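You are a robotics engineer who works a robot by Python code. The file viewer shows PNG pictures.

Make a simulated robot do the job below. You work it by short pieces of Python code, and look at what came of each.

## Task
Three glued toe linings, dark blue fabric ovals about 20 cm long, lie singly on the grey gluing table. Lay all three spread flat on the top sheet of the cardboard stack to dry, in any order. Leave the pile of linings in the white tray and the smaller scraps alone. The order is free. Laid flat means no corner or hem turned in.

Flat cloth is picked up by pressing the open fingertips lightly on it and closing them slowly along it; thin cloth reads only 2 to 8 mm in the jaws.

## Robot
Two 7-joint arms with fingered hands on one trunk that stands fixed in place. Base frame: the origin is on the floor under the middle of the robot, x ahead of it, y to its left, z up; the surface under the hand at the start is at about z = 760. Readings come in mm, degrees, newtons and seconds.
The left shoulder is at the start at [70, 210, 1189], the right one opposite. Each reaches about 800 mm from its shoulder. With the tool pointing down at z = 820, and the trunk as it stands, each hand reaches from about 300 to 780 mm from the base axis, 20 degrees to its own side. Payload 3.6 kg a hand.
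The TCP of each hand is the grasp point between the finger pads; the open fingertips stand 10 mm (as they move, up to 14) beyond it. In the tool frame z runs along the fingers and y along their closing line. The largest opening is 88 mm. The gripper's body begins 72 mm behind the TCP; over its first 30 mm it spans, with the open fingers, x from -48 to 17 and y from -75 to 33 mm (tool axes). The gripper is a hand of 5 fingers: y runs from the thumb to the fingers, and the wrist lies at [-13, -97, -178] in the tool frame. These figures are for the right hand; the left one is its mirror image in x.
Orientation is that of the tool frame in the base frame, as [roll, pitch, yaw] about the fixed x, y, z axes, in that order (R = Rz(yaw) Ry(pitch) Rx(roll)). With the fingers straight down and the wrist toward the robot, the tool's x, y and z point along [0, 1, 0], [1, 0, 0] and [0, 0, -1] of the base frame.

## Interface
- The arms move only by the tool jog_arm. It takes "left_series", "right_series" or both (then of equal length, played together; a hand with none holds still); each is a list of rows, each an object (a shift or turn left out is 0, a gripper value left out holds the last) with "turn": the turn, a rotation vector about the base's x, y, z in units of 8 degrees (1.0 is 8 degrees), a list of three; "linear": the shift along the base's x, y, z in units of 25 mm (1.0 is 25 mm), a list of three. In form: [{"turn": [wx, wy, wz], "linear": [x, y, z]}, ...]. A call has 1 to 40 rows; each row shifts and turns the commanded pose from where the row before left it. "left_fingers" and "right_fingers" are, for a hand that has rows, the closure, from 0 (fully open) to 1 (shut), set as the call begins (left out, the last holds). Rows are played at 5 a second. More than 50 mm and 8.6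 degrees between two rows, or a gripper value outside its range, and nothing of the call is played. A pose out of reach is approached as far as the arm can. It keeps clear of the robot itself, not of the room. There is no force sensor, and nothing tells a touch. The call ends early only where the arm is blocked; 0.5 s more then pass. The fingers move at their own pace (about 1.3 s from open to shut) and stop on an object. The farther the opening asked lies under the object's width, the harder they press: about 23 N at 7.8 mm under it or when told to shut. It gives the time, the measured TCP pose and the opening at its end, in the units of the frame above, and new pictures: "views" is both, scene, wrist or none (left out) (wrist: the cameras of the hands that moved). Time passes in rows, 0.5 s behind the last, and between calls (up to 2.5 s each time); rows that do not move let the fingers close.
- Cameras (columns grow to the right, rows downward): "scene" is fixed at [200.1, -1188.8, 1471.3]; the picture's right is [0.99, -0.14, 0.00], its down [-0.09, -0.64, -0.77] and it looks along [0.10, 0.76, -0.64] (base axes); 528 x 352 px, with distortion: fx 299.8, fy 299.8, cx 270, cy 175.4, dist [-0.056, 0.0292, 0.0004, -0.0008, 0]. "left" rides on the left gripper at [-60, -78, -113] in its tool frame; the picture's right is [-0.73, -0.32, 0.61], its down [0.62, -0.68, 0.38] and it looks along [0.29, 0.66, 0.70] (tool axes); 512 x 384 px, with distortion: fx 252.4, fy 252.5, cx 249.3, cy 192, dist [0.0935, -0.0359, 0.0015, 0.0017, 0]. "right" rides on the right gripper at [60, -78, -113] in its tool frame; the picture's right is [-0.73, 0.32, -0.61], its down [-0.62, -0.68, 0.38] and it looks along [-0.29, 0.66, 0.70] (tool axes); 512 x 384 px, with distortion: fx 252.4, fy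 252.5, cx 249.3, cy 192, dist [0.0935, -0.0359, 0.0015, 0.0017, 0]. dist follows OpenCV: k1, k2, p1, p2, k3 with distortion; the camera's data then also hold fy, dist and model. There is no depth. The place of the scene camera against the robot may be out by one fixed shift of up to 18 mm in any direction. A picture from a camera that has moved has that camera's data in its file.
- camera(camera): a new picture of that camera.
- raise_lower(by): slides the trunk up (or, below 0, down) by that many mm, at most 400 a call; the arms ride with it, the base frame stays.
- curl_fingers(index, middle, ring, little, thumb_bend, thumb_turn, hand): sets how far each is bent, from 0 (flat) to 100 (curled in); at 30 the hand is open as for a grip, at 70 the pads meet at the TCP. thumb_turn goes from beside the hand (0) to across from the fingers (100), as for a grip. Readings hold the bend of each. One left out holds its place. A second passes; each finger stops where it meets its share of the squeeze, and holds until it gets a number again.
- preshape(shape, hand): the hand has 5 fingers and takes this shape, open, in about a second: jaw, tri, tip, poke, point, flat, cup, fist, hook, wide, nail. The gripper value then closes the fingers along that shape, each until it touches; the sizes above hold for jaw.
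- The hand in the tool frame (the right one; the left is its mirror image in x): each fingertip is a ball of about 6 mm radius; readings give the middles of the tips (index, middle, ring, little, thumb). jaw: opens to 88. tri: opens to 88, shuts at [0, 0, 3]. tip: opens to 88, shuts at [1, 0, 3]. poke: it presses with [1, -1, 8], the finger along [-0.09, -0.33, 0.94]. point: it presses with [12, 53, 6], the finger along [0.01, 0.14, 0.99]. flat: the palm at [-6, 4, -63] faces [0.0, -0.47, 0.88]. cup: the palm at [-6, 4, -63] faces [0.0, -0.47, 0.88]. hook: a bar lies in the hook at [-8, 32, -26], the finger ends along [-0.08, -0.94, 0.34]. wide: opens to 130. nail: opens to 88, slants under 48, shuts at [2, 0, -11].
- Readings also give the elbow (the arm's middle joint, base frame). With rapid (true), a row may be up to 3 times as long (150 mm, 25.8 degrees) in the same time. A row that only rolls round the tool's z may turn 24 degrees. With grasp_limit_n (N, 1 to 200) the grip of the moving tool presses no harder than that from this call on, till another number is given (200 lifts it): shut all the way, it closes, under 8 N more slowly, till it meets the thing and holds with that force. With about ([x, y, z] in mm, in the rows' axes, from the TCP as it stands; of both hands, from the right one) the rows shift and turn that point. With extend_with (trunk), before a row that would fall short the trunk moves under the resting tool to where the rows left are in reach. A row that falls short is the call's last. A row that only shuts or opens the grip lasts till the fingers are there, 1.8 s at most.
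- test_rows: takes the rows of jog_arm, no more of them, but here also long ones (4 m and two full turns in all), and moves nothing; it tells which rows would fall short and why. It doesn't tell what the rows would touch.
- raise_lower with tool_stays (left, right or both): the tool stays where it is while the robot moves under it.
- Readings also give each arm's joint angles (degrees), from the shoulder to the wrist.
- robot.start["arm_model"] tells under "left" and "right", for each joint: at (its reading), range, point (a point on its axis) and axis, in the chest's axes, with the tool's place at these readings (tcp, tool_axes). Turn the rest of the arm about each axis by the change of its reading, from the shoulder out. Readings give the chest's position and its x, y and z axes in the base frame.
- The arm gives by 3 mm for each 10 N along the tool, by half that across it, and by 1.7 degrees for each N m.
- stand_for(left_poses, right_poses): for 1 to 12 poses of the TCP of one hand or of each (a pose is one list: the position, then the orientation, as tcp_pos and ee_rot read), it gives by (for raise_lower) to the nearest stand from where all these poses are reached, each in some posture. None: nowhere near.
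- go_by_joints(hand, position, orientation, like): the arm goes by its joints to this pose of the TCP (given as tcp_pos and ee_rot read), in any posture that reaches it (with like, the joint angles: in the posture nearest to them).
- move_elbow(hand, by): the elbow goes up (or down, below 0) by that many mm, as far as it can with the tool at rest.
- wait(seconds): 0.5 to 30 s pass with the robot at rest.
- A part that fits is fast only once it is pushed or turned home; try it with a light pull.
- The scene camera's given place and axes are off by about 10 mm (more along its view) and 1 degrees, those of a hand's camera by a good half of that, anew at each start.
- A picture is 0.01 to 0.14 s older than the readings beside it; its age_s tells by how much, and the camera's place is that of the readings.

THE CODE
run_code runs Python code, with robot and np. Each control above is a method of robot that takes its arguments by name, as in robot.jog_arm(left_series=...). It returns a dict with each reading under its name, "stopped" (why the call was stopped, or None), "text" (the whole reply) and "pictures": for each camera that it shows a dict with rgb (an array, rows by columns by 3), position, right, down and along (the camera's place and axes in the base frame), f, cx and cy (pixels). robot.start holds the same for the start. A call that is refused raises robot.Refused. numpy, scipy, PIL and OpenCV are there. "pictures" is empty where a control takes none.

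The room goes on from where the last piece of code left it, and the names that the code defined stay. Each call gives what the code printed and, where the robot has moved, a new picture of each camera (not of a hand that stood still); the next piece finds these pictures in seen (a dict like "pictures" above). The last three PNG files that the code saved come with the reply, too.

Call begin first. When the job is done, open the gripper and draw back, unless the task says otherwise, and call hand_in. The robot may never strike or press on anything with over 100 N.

Request:
begin()

```text
The code runs in /workdir/runs/start0.
t: 0.0
left_tcp_pos: [566.9, -48.2, 1125.4]
left_ee_rot: [-179.8, -0.1, 90.1]
left_width: 87.7
left_shape: jaw
left_bend: [30.0, 30.0, 30.0, 30.0, 30.0, 97.0]
left_fingertips: [[-5.8, 49.6, 3.4], [9.6, 49.7, 2.2], [22.4, 49.9, 0.6], [36.4, 48.5, -16.1], [-0.2, -50.2, 1.7]]
left_joint angles: [109.8, 10.6, -94.8, 85.1, 73.5, -80.9, 76.6]
left_elbow: [359.1, 240.3, 1291.8]
right_tcp_pos: [390.5, -425.8, 1163.8]
right_ee_rot: [-179.9, -0.2, 90.1]
right_width: 87.6
right_shape: jaw
right_bend: [30.0, 30.0, 30.0, 30.0, 30.0, 97.0]
right_fingertips: [[5.0, 49.5, 1.6], [-8.8, 49.5, 3.1], [-23.2, 50.3, 0.1], [-36.0, 47.9, -16.2], [0.1, -49.7, 1.3]]
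right_joint angles: [33.6, 124.8, -24.7, 119.4, 112.8, -51.3, 14.4]
right_elbow: [4.0, -469.6, 1341.7]
trunk travel left (down, up): [-725.0, 215.0]
chest position: [2.4, -1.8, 1189.2]
chest axes: [[1.0, 0.0002, -0.0021], [-0.0002, 1.0, 0.0016], [0.0021, -0.0016, 1.0]]
at 0 s; pictures: scene, right, left
```

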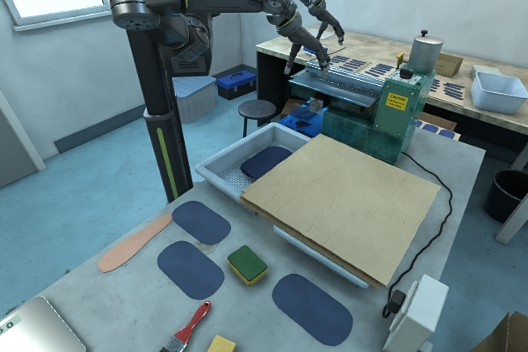

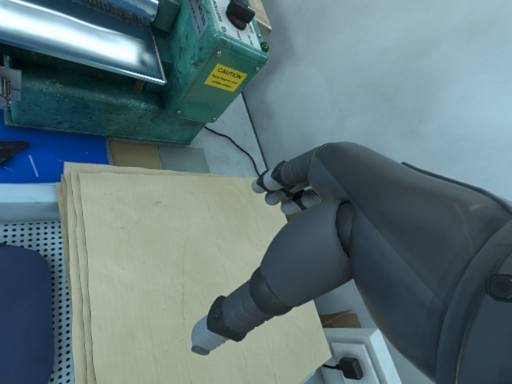

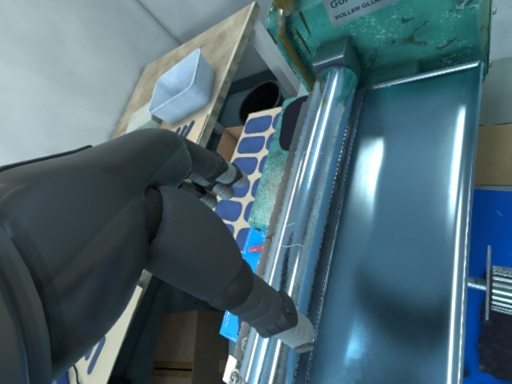

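```python
import cv2, json
from PIL import Image
S=robot.start
print(S.keys())
for k,p in S['pictures'].items():
    print(k,{a:(b if a!='rgb' else b.shape) for a,b in p.items()})
print(S['arm_model'])
im=S['pictures']['scene']['rgb']
Image.fromarray(im).resize((1584,1056),Image.LANCZOS).save('s.png')
```

```text
dict_keys(['stopped', 'text', 't', 'left_tcp_pos', 'left_ee_rot', 'left_width', 'left_shape', 'left_bend', 'left_fingertips', 'left_joint angles', 'left_elbow', 'right_tcp_pos', 'right_ee_rot', 'right_width', 'right_shape', 'right_bend', 'right_fingertips', 'right_joint angles', 'right_elbow', 'trunk travel left (down, up)', 'chest position', 'chest axes', 'pictures', 'arm_model'])
scene {'position': array([  200.1, -1188.8,  1471.3]), 'right': array([ 0.9907, -0.1362,  0.    ]), 'down': array([-0.0874, -0.636 , -0.7667]), 'along': array([ 0.1044,  0.7595, -0.642 ]), 'f': 299.8, 'cx': 270.0, 'cy': 175.4, 'fy': 299.8, 'dist': array([-0.056 ,  0.0292,  0.0004, -0.0008,  0.    ]), 'model': 'radial', 'age_s': 0.126, 'rgb': (352, 528, 3)}
right {'position': array([ 313.2, -366.4, 1278.6]), 'right': array([ 0.3242, -0.7273,  0.605 ]), 'down': array([-0.6802, -0.6236, -0.3851]), 'along': array([ 0.6574, -0.2867, -0.6969]), 'f': 252.4, 'cx': 249.3, 'cy': 192.0, 'fy': 252.5, 'dist': array([ 0.0935, -0.0359,  0.0015,  0.0017,  0.    ]), 'model': 'radial', 'age_s': 0.025, 'rgb': (384, 512, 3)}
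left {'position': array([ 488.9, -109.7, 1239.6]), 'right': array([-0.3217, -0.7256, -0.6082]), 'down': array([-0.6826,  0.6229, -0.3822]), 'along': array([ 0.6562,  0.2922, -0.6958]), 'f': 252.4, 'cx': 249.3, 'cy': 192.0, 'fy': 252.5, 'dist': array([ 0.0935, -0.0359,  0.0015,  0.0017,  0.    ]), 'model': 'radial', 'age_s': 0.036, 'rgb': (384, 512, 3)}
{'left': {'at': [109.77, 10.58, -94.79, 85.06, 73.54, -80.88, 76.61], 'range': [[-66.0, 170.0], [-23.0, 147.0], [-147.0, 147.0], [2.0, 144.0], [-164.0, 164.0], [-81.0, 81.0], [-172.0, 172.0]], 'point': [[67.5, 144.2, 0.1], [67.5, 212.2, 0.0], [152.5, 229.1, 30.7], [356.9, 240.1, 102.0], [409.2, 158.5, 113.1], [464.5, -31.7, 115.9], [497.8, -31.7, 72.1]], 'axis': [[0.0, -1.0, 0.0016], [-0.3402, 0.0015, 0.9403], [-0.9244, -0.1841, -0.3341], [0.3246, 0.0806, -0.9424], [-0.2794, 0.9601, -0.0141], [-0.7746, -0.234, -0.5876], [-0.6045, 0.001, 0.7966]], 'slides': [False, False, False, False, False, False, False], 'tcp': [562.0, -44.5, -61.6], 'tool_axes': [[-0.0014, 1.0, -0.0023], [1.0, 0.0014, 0.0034], [0.0034, -0.0023, -1.0]]}, 'right': {'at': [33.64, 124.8, -24.65, 119.38, 112.82, -51.31, 14.43], 'range': [[-66.0, 170.0], [-23.0, 147.0], [-147.0, 147.0], [2.0, 144.0], [-164.0, 164.0], [-81.0, 81.0], [-172.0, 172.0]], 'point': [[67.4, -140.5, 0.5], [67.4, -208.4, 0.6], [38.3, -283.9, 44.4], [-2.3, -467.0, 153.0], [94.5, -473.0, 164.4], [288.5, -434.3, 156.2], [321.8, -434.3, 112.4]], 'axis': [[0.0, -1.0, 0.0016], [-0.8314, -0.0009, -0.5557], [-0.3171, -0.8204, 0.4758], [-0.0679, 0.52, 0.8514], [0.9799, 0.1954, -0.0412], [0.1995, -0.9681, 0.1517], [0.6045, -0.0003, -0.7966]], 'slides': [False, False, False, False, False, False, False], 'tcp': [386.0, -421.8, -21.3], 'tool_axes': [[-0.001, 1.0, -0.0011], [1.0, 0.001, 0.0034], [0.0034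, -0.0011, -1.0]]}}
at 0 s; pictures: s.png
```

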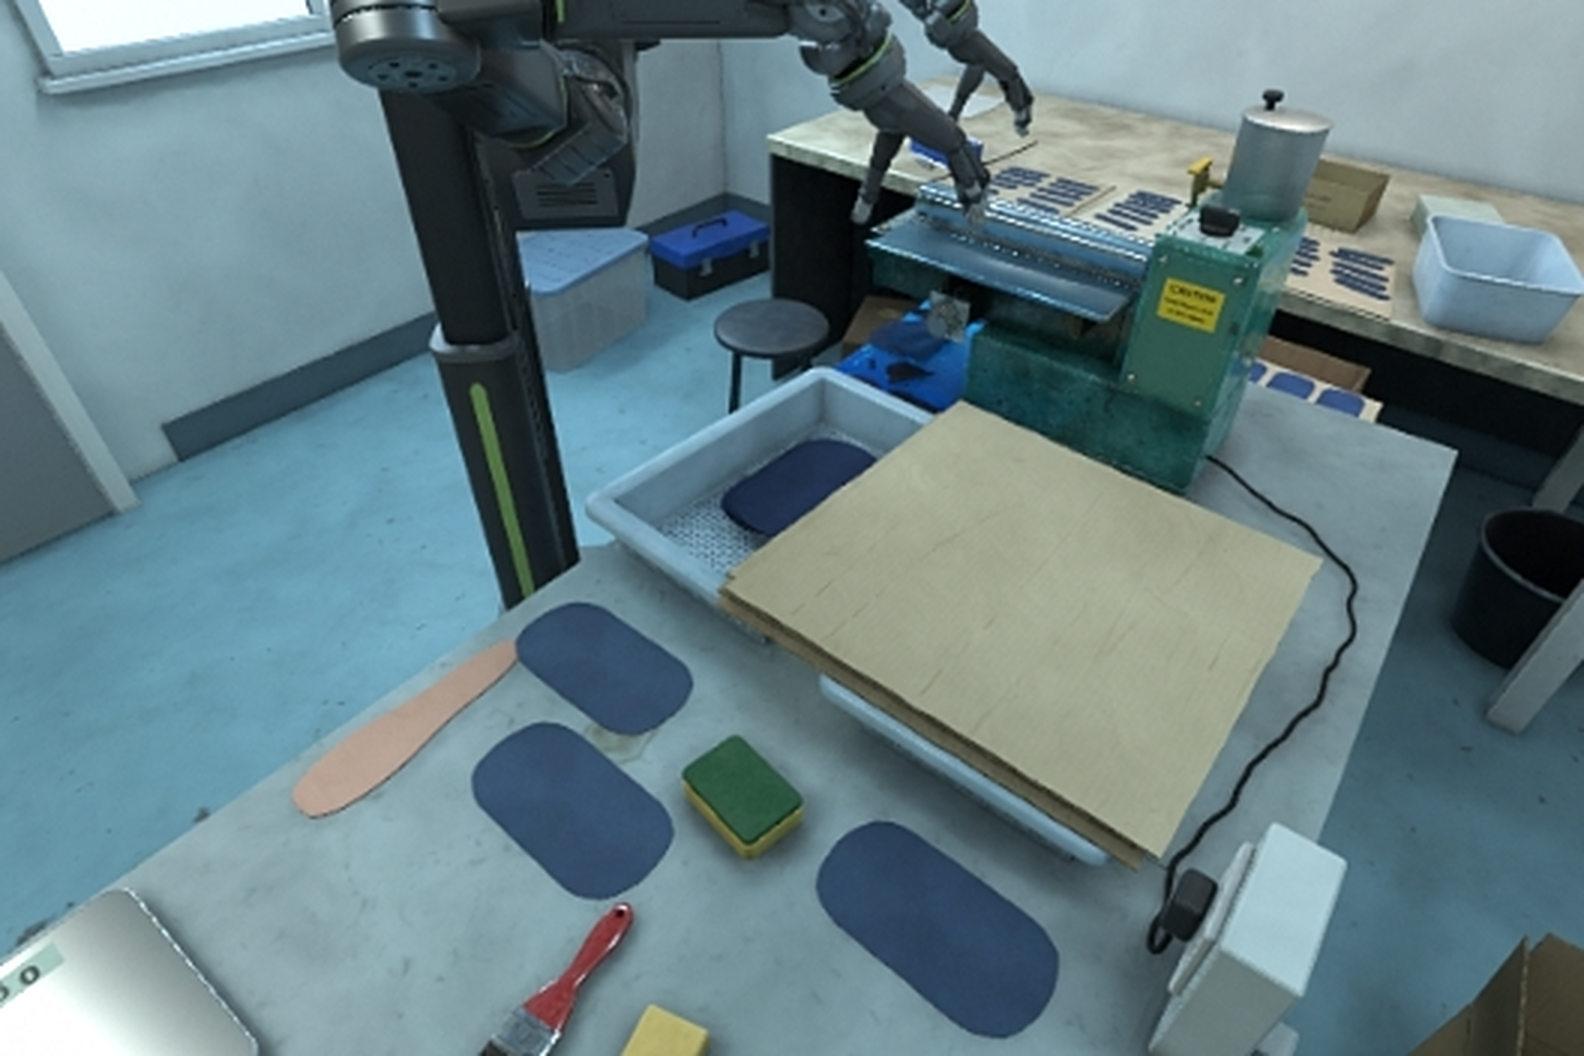

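```python
from scipy.spatial.transform import Rotation as Rot
np.set_printoptions(precision=1,suppress=True,linewidth=150)
def K(p): return np.array([[p['f'],0,p['cx']],[0,p['fy'],p['cy']],[0,0,1.]])
def ray(p,uv):
    n=cv2.undistortPointsIter(np.array(uv,float).reshape(-1,1,2),K(p),np.array(p['dist']),None,None,(3,50,1e-9)).reshape(-1,2)
    d=n[:,:1]*p['right']+n[:,1:]*p['down']+p['along']
    return d
def onz(p,uv,z):
    d=ray(p,uv); t=(z-p['position'][2])/d[:,2]
    return p['position']+d*t[:,None]
def proj(p,X):
    X=np.array(X,float).reshape(-1,3)-p['position']
    c=np.stack([X@p['right'],X@p['down'],X@p['along']],1)
    uv,_=cv2.projectPoints(c,np.zeros(3),np.zeros(3),K(p),np.array(p['dist']))
    return uv.reshape(-1,2)
def tri(obs):
    A=np.zeros((3,3));b=np.zeros(3)
    for p,uv in obs:
        d=ray(p,[uv])[0];d/=np.linalg.norm(d);M=np.eye(3)-np.outer(d,d);A+=M;b+=M@p['position']
    X=np.linalg.solve(A,b)
    return X,[np.linalg.norm(proj(p,X)[0]-uv) for p,uv in obs]
def ortho(p,z,xr,yr,s=1.0):
    # top view: up = +x, left=+y
    xs=np.arange(xr[1],xr[0],-1/s);ys=np.arange(yr[1],yr[0],-1/s)
    Y,X=np.meshgrid(ys,xs)
    P=np.stack([X,Y,np.full_like(X,z)],-1).reshape(-1,3)
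    Q=P-p['position'];c=np.stack([Q@p['right'],Q@p['down'],Q@p['along']],1)
    x=c[:,0]/c[:,2];y=c[:,1]/c[:,2];r2=x*x+y*y
    k1,k2,p1,p2,k3=p['dist'];f=1+k1*r2+k2*r2*r2
    u=p['f']*(x*f+2*p1*x*y+p2*(r2+2*x*x))+p['cx'];v=p['fy']*(y*f+p1*(r2+2*y*y)+2*p2*x*y)+p['cy']
    bad=(c[:,2]<=0)|(r2>2.2);u[bad]=-10
    im=cv2.remap(p['rgb'],u.reshape(X.shape).astype('f4'),v.reshape(X.shape).astype('f4'),cv2.INTER_CUBIC).copy()
    for gx in range(int(np.ceil(xr[0]/50))*50,xr[1],50):
        r=int((xr[1]-gx)*s)
        if r<im.shape[0]:
            im[r,::4]=(255,255,0); cv2.putText(im,str(gx),(2,r-2),0,0.4,(255,0,0),1)
    for gy in range(int(np.ceil(yr[0]/50))*50,yr[1],50):
        cc=int((yr[1]-gy)*s)
        if cc<im.shape[1]:
            im[::4,cc]=(255,255,0); cv2.putText(im,str(gy),(cc+2,12),0,0.4,(255,0,0),1)
    return im
def save(im,n,k=1):
    I=Image.fromarray(im)
    if k!=1:I=I.resize((int(I.width*k),int(I.height*k)),Image.LANCZOS)
    I.save(n)
sc=S['pictures']['scene'];rc=S['pictures']['right']
print(tri([(sc,(962/3,401/3)),(rc,(65,163))]))
print(tri([(sc,(1322/3,562/3)),(rc,(256,177))]))
print(tri([(sc,(1165/3,860/3)),(rc,(331,356))]))
save(ortho(sc,760,(-100,900),(-1100,100),1),'o.png')
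save(rc['rgb'],'r.png',2.5)
```

```text
(array([ 516.4, -251.4,  860.8]), [np.float64(2.003949928325248), np.float64(5.484512507792187)])
(array([ 836.3, -560.7,  813.6]), [np.float64(5.319334673945853), np.float64(5.70850093250085)])
(array([ 506.9, -880.4,  853.2]), [np.float64(1.777772590925671), np.float64(1.9839526347568062)])
at 0 s; pictures: o.png, r.png
```

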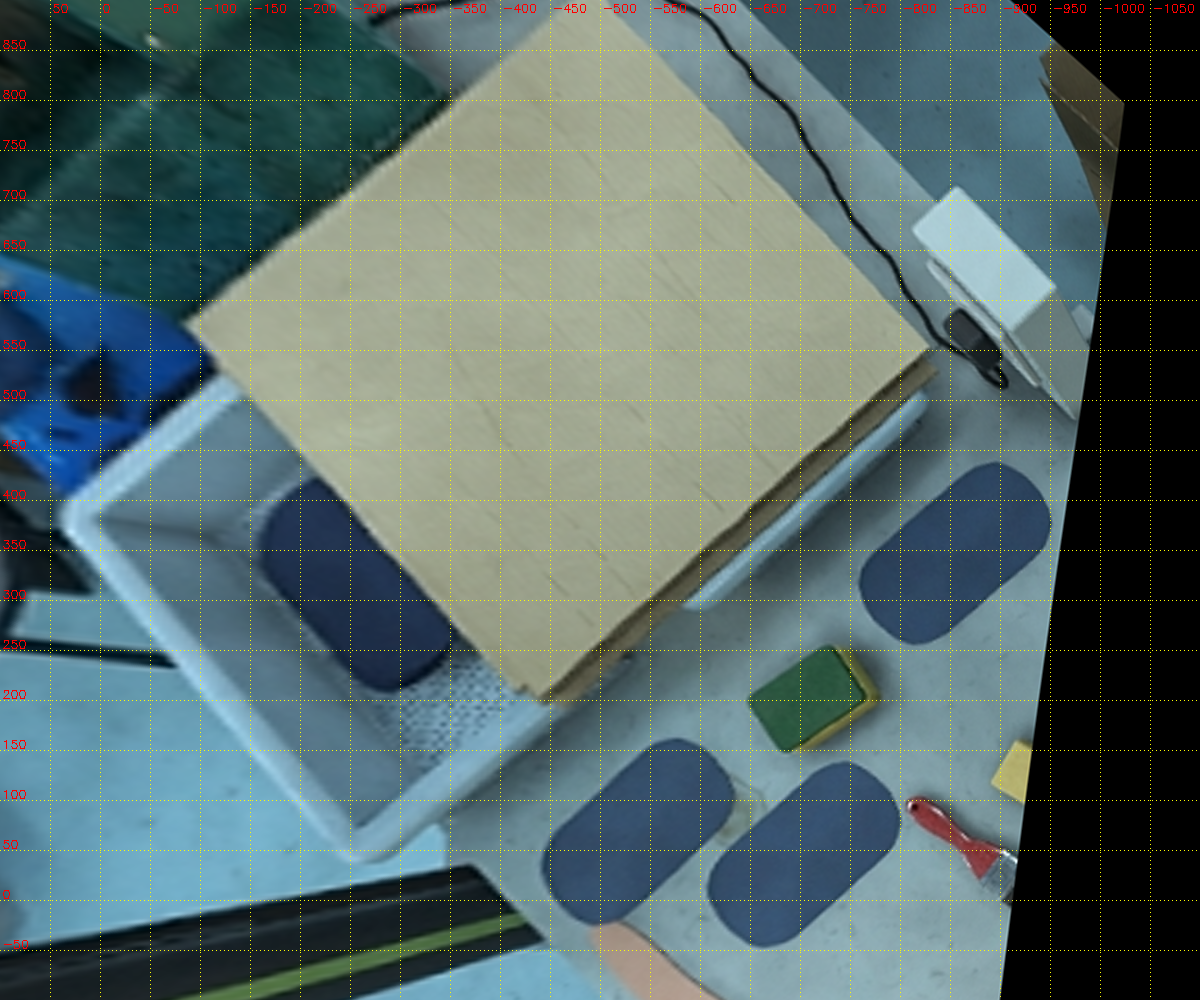

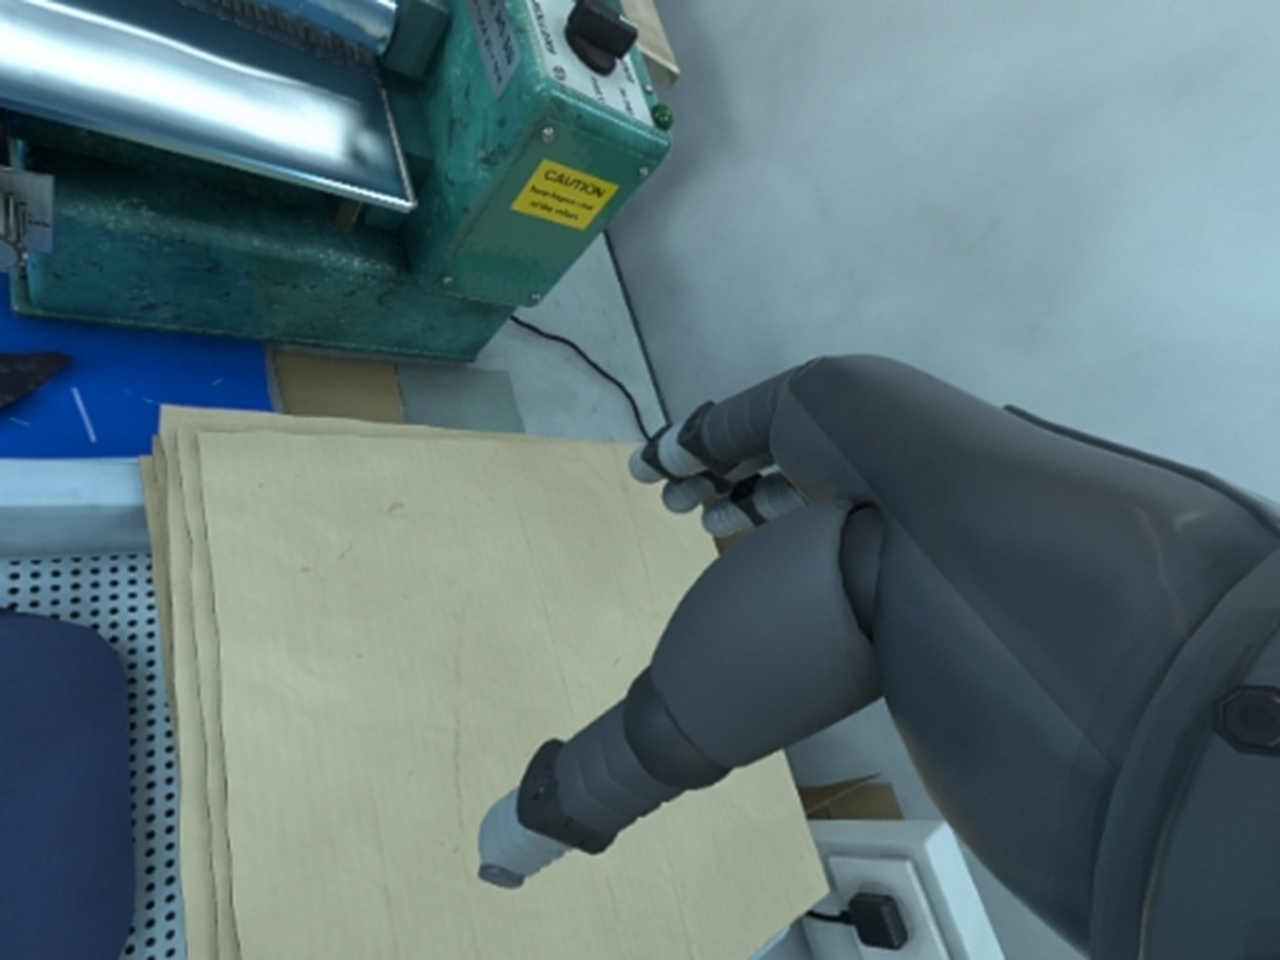

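```python
last=S
def Rof(rpy): return Rot.from_euler('xyz',rpy,degrees=True)
def pose(h,r=None):
    r=r or last
    return np.array(r[h+'_tcp_pos'],float),Rof(r[h+'_ee_rot'])
def Rdown(th,tilt=0,roll=0):
    # th: direction of tool y (thumb->fingers); tilt: about tool x ; roll: about tool y
    return Rof([180,0,90+th])*Rot.from_euler('x',tilt,degrees=True)*Rot.from_euler('y',roll,degrees=True)
def mkrows(p0,R0,p1,R1,step=30,astep=7,n=None):
    d=np.array(p1,float)-p0; w=np.degrees((R1*R0.inv()).as_rotvec())
    if n is None: n=max(1,int(np.ceil(max(np.linalg.norm(d)/step,np.linalg.norm(w)/astep))))
    return [{'linear':list(d/n/25),'turn':list(w/n/8)} for _ in range(n)]
def show(r,h='right'):
    print('t',r['t'],'stop',r['stopped'],h,r[h+'_tcp_pos'],r[h+'_ee_rot'],'w',r[h+'_width'],'el',r[h+'_elbow'],'j',r[h+'_joint angles'],'chest',r['chest position'])
def jog(h,rows,quiet=False,**kw):
    global last
    if 'f' in kw: kw[h+'_fingers']=kw.pop('f')
    for i in range(0,len(rows),40):
        last=robot.jog_arm(**{h+'_series':rows[i:i+40]},**kw)
        if last['stopped']: break
    if not quiet or last['stopped']: show(last,h)
    return last
def goto(h,p1,R1=None,step=30,astep=7,**kw):
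    p0,R0=pose(h)
    return jog(h,mkrows(p0,R0,p1,R1 if R1 is not None else R0,step,astep),**kw)
def rpy(R): return list(R.as_euler('xyz',degrees=True))
for P,th in [((30,-500,765),-45),((5,-665,765),-45),((310,-815,765),-45),((350,-855,765),-45),((510,-565,860),-45),((610,-465,860),-45),((410,-665,860),-45),((560,-615,880),-45)]:
    r=robot.stand_for(right_poses=[list(P)+rpy(Rdown(th))])
    print(P,r['text'])
print(onz(sc,[(770/3,137/3)],900),onz(sc,[(770/3,325/3)],450),onz(sc,[(775/3,378/3)],0))
print(tri([(sc,(1218/3,215/3)),(rc,(605/2.5,25/2.5))]))
```

```text
(30, -500, 765) by: 0.0
(5, -665, 765) by: -100.0
(310, -815, 765) by: -200.0
(350, -855, 765) by: None
(510, -565, 860) by: -100.0
(610, -465, 860) by: -100.0
(410, -665, 860) by: -100.0
(560, -615, 880) by: -100.0
[[383.1 754.5 900. ]] [[373.7 785.  450. ]] [[ 429.1 1293.9    0. ]]
(array([ 772.6, -296.5, 1103.6]), [np.float64(2.3493226990144263), np.float64(5.41173921883628)])
at 0 s; pictures: scene
```

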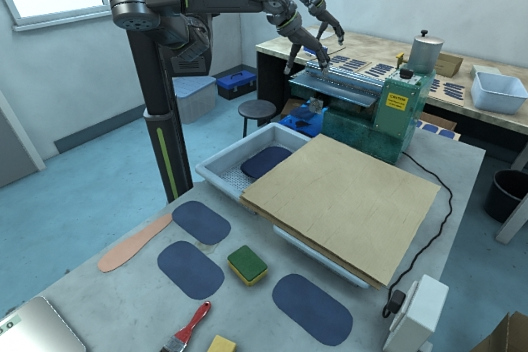

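```python
p,R=pose('left')
rows=mkrows(p,R,p+[-40,20,60],R)+mkrows(p+[-40,20,60],R,[400,250,1185],Rdown(0))
print(robot.test_rows(left_series=rows)['text'])
p,R=pose('right')
rows2=mkrows(p,R,[120,-620,1050],Rdown(-60))
print(robot.test_rows(right_series=rows2)['text'])
```

```text
every row is in reach
left fingertips at the last pose, as now bent (base frame): [[448.0, 246.0, 1184.0], [449.0, 260.0, 1183.0], [449.0, 274.0, 1186.0], [447.0, 288.0, 1202.0], [349.0, 252.0, 1184.0]]
right hand would fall short: row 12 (row 12: joint 2, 6 at its end (1 is at the shoulder); short by 27.0 mm and 4.0 degrees; another posture of the arm reaches the last pose; with extend_with the robot looks for a place from which the rows are in reach)
right fingertips at the last pose, as now bent (base frame): [[148.0, -659.0, 1050.0], [137.0, -667.0, 1049.0], [125.0, -674.0, 1052.0], [112.0, -678.0, 1068.0], [95.0, -575.0, 1050.0]]
at 0 s; pictures: scene
```

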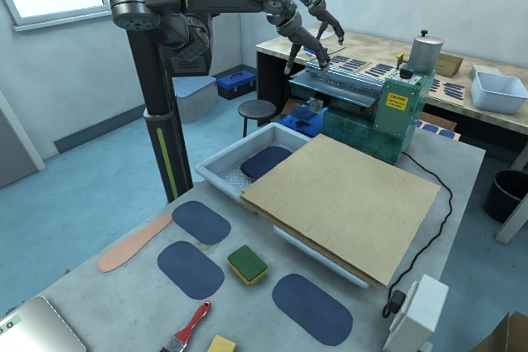

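```python
jog('left',rows)
p,R=pose('right')
for P,th in [([300,-600,1050],-45),([250,-650,1000],-45),([150,-680,960],-60),([400,-520,1080],-45)]:
    print(P,robot.test_rows(right_series=mkrows(p,R,P,Rdown(th)))['text'])
```

```text
t 4.2 stop None left [398.0, 250.8, 1185.8] [179.9, 0.2, 90.0] w 87.7 el [135.1, 496.4, 1292.3] j [155.2, 71.8, -120.8, 132.6, 93.6, -81.3, 58.4] chest [1.6, -0.9, 1189.4]
[300, -600, 1050] every row is in reach
right fingertips at the last pose, as now bent (base frame): [[337.0, -631.0, 1049.0], [327.0, -642.0, 1048.0], [318.0, -652.0, 1051.0], [307.0, -660.0, 1067.0], [263.0, -565.0, 1050.0]]
[250, -650, 1000] every row is in reach
right fingertips at the last pose, as now bent (base frame): [[286.0, -681.0, 999.0], [277.0, -692.0, 998.0], [267.0, -701.0, 1001.0], [256.0, -709.0, 1017.0], [212.0, -614.0, 1000.0]]
[150, -680, 960] every row is in reach
right fingertips at the last pose, as now bent (base frame): [[178.0, -720.0, 959.0], [166.0, -728.0, 958.0], [154.0, -735.0, 961.0], [142.0, -740.0, 977.0], [124.0, -637.0, 960.0]]
[400, -520, 1080] every row is in reach
right fingertips at the last pose, as now bent (base frame): [[436.0, -551.0, 1079.0], [427.0, -562.0, 1078.0], [417.0, -572.0, 1081.0], [407.0, -580.0, 1097.0], [363.0, -485.0, 1080.0]]
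at 4 s; pictures: scene, left
```

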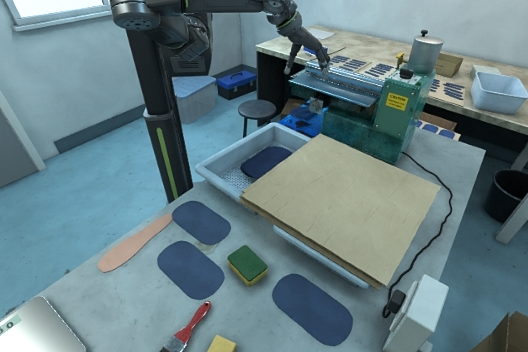

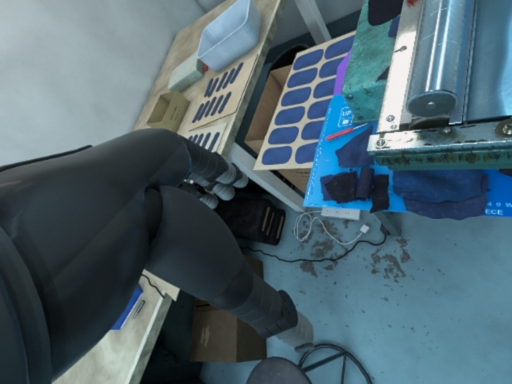

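```python
V={}
goto('right',[330,-500,1080],Rdown(-45)); V['a']=robot.camera(camera='right')['pictures']['right']; save(V['a']['rgb'],'a.png',2)
goto('right',[250,-650,1000],Rdown(-45)); V['b']=robot.camera(camera='right')['pictures']['right']; save(V['b']['rgb'],'b.png',2)
goto('right',[120,-620,960],Rdown(-60)); V['c']=robot.camera(camera='right')['pictures']['right']; save(V['c']['rgb'],'c.png',2)
```

```text
t 6.8 stop None right [329.2, -500.4, 1081.8] [-179.9, 0.0, 44.9] w 87.6 el [-23.8, -446.9, 1366.3] j [33.0, 134.4, -44.7, 131.0, 78.1, -47.7, 73.6] chest [0.9, -0.3, 1188.4]
t 9.0 stop None right [249.2, -648.8, 999.5] [-180.0, 0.2, 45.1] w 87.6 el [-38.2, -459.5, 1339.8] j [38.0, 131.6, -76.7, 109.8, 82.8, -22.0, 45.7] chest [0.6, -0.4, 1188.4]
t 10.5 stop None right [119.6, -621.1, 956.8] [179.8, -0.1, 29.9] w 87.6 el [-127.8, -409.1, 1319.9] j [55.5, 145.1, -100.0, 123.1, 51.7, -25.1, 72.0] chest [0.5, -0.5, 1189.8]
at 11 s; pictures: scene, right, a.png, b.png, c.png
```

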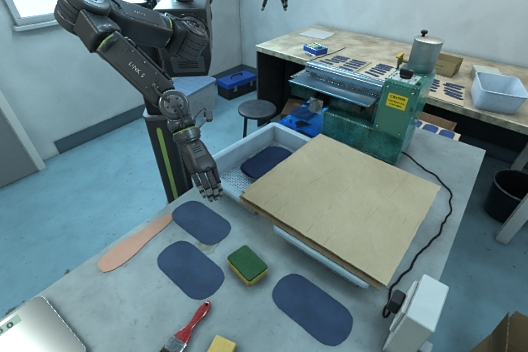

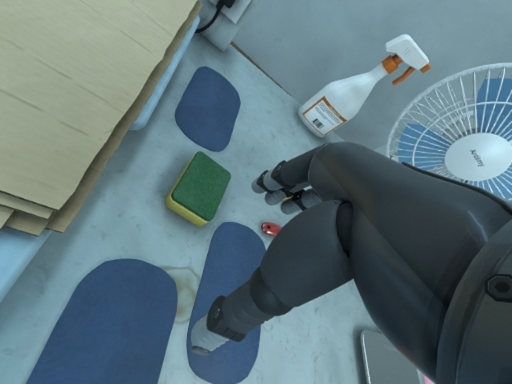

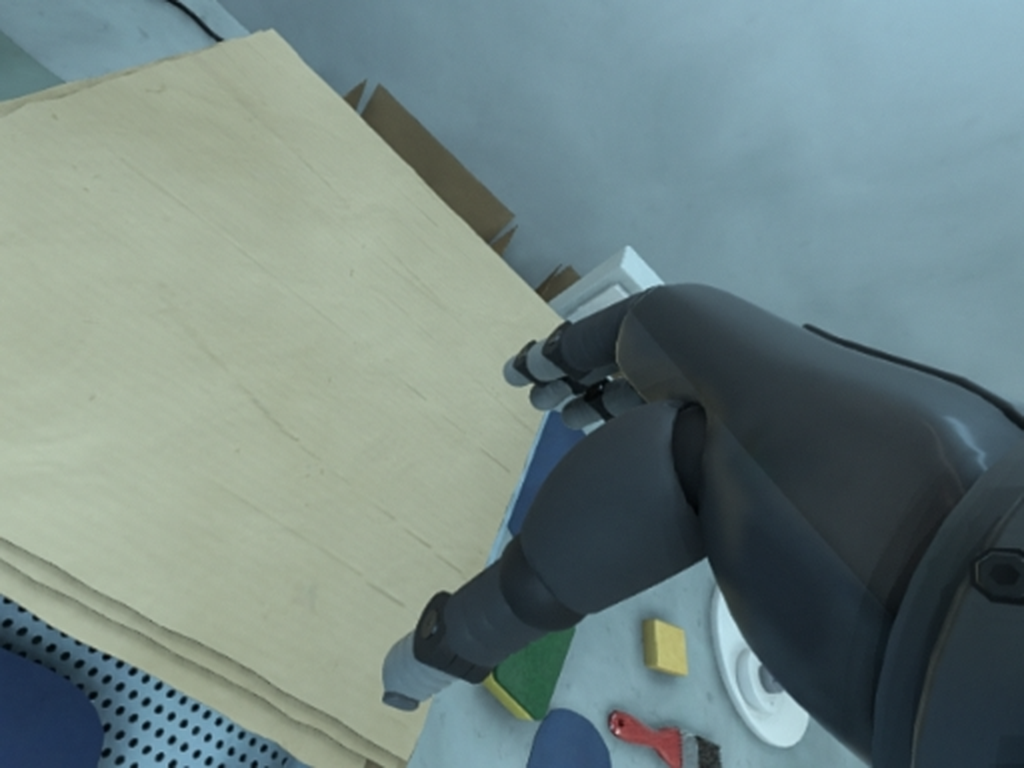

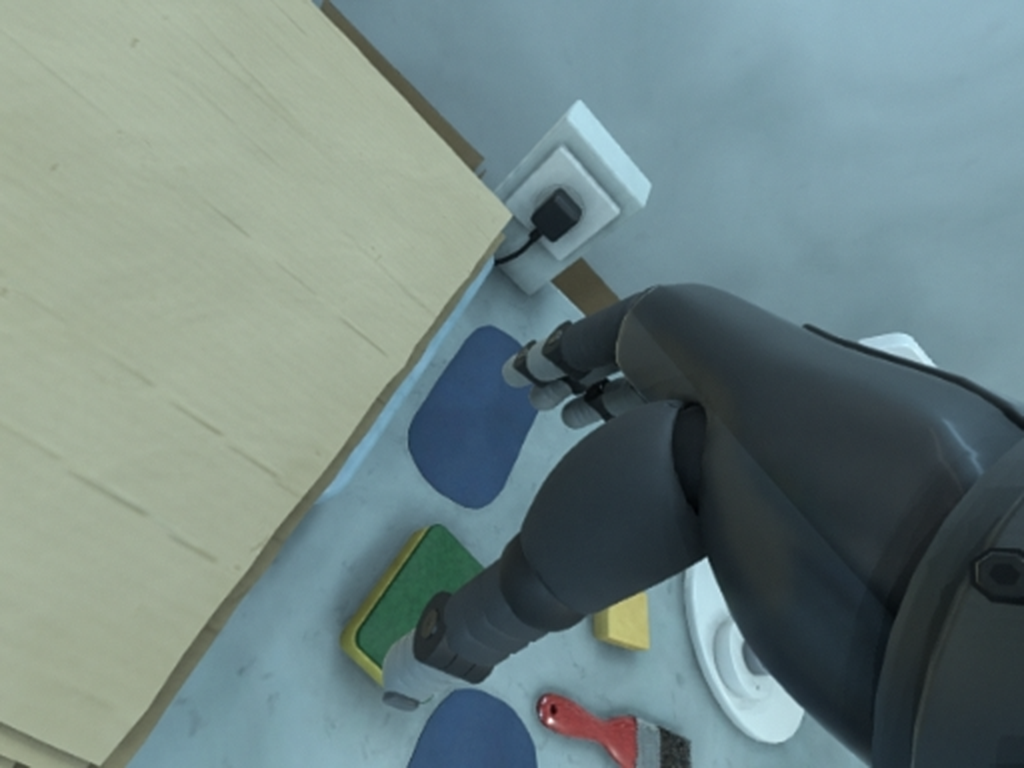

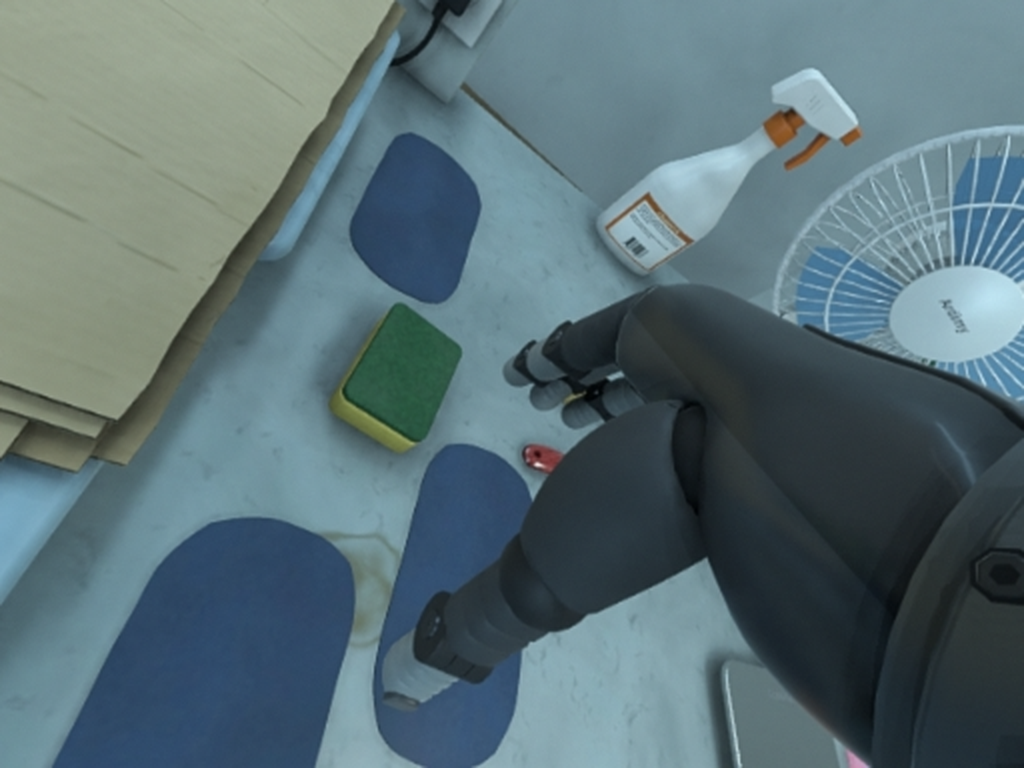

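```python
a,b,c=V['a'],V['b'],V['c']
h=lambda u,v:(u/2-.25,v/2-.25)
t3=lambda u,v:(u/3-.33,v/3-.33)
t25=lambda u,v:(u/2.5-.3,v/2.5-.3)
print('near-right corner',tri([(a,h(408,762)),(b,h(101,766)),(c,h(117,419))]))
print('far-right corner',tri([(rc,t25(829,890)),(b,h(512,215))]))
print('far-left',tri([(a,h(272,29)),(sc,t3(1322,562))]))
print('near-left',onz(rc,[t25(197,432)],855))
print('brush hole',tri([(a,h(619,722)),(b,h(551,711)),(c,h(538,457))]), onz(sc,[t3(622,912)],770))
print('sponge corner',tri([(b,h(437,524)),(c,h(398,304))]), onz(sc,[t3(735,735)],795))
print('mark',tri([(a,h(404,606)),(b,h(217,562)),(c,h(175,291))]))
print('mark2',tri([(b,h(388,356)),(c,h(305,106)),(a,h(508,472))]))
print('socket top',tri([(a,h(627,246)),(b,h(580,100))]))
print('fan base',onz(b,[h(760,670)],790),'bottle',onz(c,[h(625,245)],760))
ims=[ortho(v,760,(-100,500),(-1050,-400),1) for v in (b,c,sc)]
save(np.hstack(ims),'o.png')
ims=[ortho(v,855,(150,900),(-950,-200),0.8) for v in (rc,a,sc)]
save(np.hstack(ims),'o2.png')
```

```text
near-right corner (array([ 201.7, -569. ,  847.1]), [np.float64(0.35850832732196286), np.float64(1.6858211952713082), np.float64(1.9239393294572822)])
far-right corner (array([ 508.2, -892.8,  843.5]), [np.float64(0.6932739152193024), np.float64(0.7139415460644236)])
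far-left (array([ 813.8, -589.3,  852.8]), [np.float64(2.9244346829084047), np.float64(1.4796251199768622)])
near-left [[ 510.4 -271.7  855. ]]
brush hole (array([  93.9, -852.4,  751.1]), [np.float64(0.5663390965684879), np.float64(0.7853025067410744), np.float64(0.3726166726041507)]) [[  96.6 -819.   770. ]]
sponge corner (array([ 252.8, -771.2,  776.5]), [np.float64(0.5576287054587087), np.float64(0.5605801398904448)]) [[ 200.3 -674.2  795. ]]
mark (array([ 274. , -623. ,  790.2]), [np.float64(4.414268866410186), np.float64(9.245919716771155), np.float64(4.982456374385942)])
mark2 (array([ 359.9, -720.8,  844.9]), [np.float64(0.9674772682377385), np.float64(0.3502246656388612), np.float64(0.8504819709351966)])
socket top (array([ 587.6, -944.1,  921.9]), [np.float64(0.6691178940851468), np.float64(0.883468078297415)])
fan base [[   32.  -1099.6   790. ]] bottle [[  274.8 -1195.1   760. ]]
at 11 s; pictures: o.png, o2.png
```

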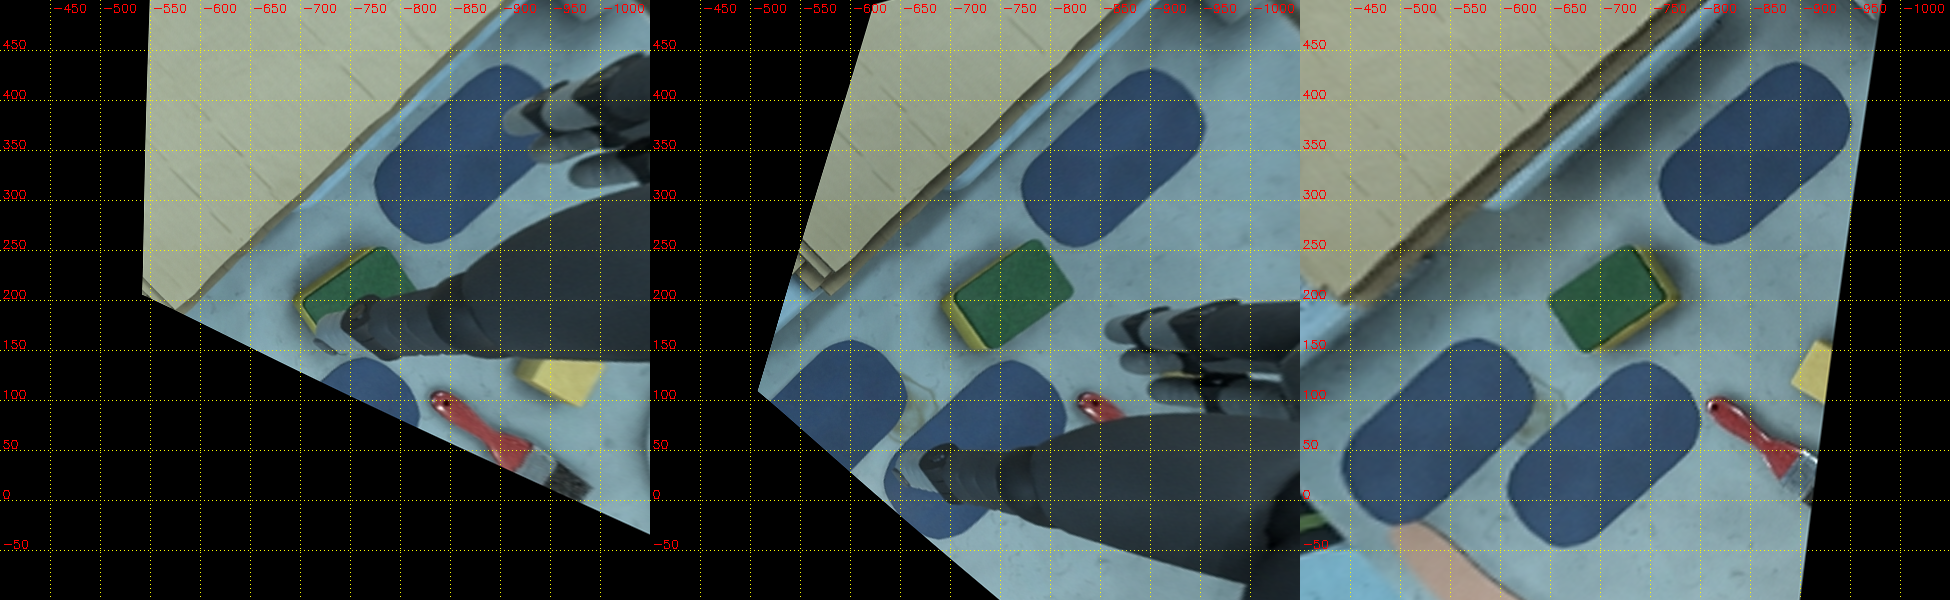

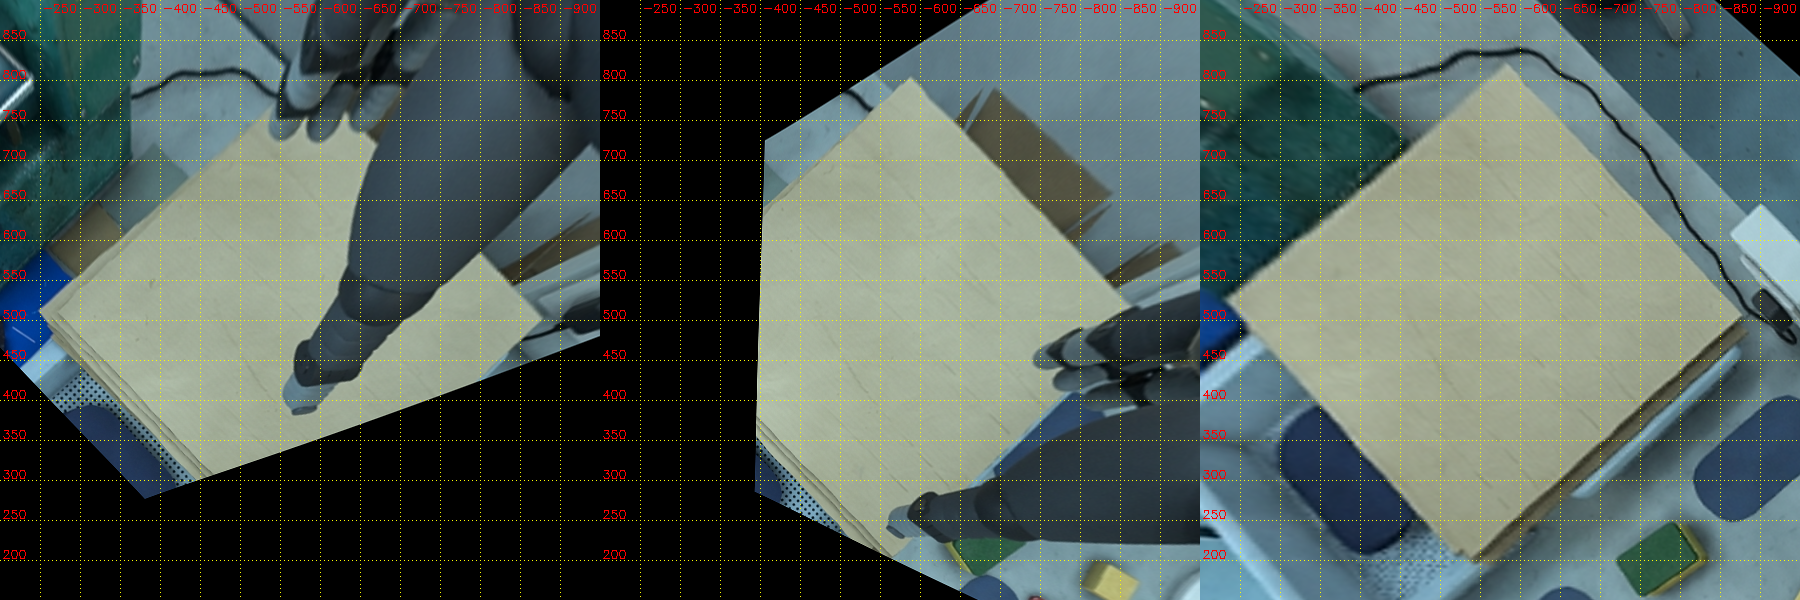

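```python
O=np.array([202,-569,0.]);TH=-46.5
U=np.array([np.cos(np.radians(TH)),np.sin(np.radians(TH)),0]);W=np.array([-U[1],U[0],0]);Z=np.array([0,0,1.])
def uv2b(u,v,z): return O+u*U+v*W+z*Z
def b2uv(P): P=np.array(P)-O; return np.stack([P@U,P@W,P@Z],-1)
def cam(n=None,c='right',k=2):
    p=robot.camera(camera=c)['pictures'][c]
    if n: V[n]=p; p['tcp']=pose('right'); save(p['rgb'],n+'.png',k)
    return p
p,R=pose('right')
rows=mkrows(p,R,[20,-540,870],Rdown(-50))
print(robot.test_rows(right_series=rows)['text'])
```

```text
every row is in reach
right fingertips at the last pose, as now bent (base frame): [[56.0, -574.0, 870.0], [46.0, -584.0, 869.0], [35.0, -593.0, 873.0], [24.0, -600.0, 889.0], [-12.0, -501.0, 872.0]]
at 11 s; pictures: scene
```

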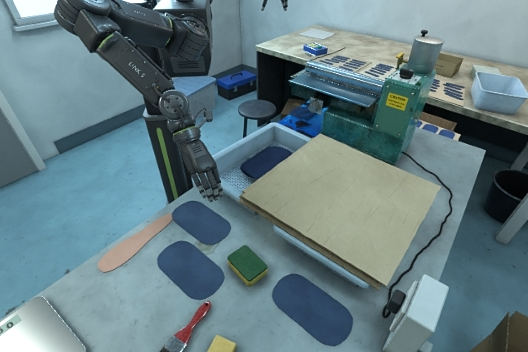

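```python
jog('right',rows); cam('d')
goto('right',[30,-525,815],Rdown(-47)); cam('e')
save(np.hstack([ortho(v,755,(-100,250),(-800,-400),1.5) for v in (V['c'],V['d'],V['e'])]),'o.png')
```

```text
t 12.6 stop None right [19.7, -540.2, 874.4] [-179.9, -0.1, 39.8] w 87.6 el [-138.3, -394.0, 1322.4] j [53.2, 146.7, -131.0, 126.4, -48.8, -17.6, 150.4] chest [-0.7, -1.1, 1189.7]
t 13.7 stop None right [30.6, -526.2, 813.5] [179.9, -0.1, 43.1] w 87.6 el [-129.6, -429.3, 1270.5] j [62.4, 137.4, -142.2, 121.9, -50.6, -25.7, 147.3] chest [-0.7, -1.3, 1190.1]
at 14 s; pictures: scene, right, d.png, e.png, o.png
```

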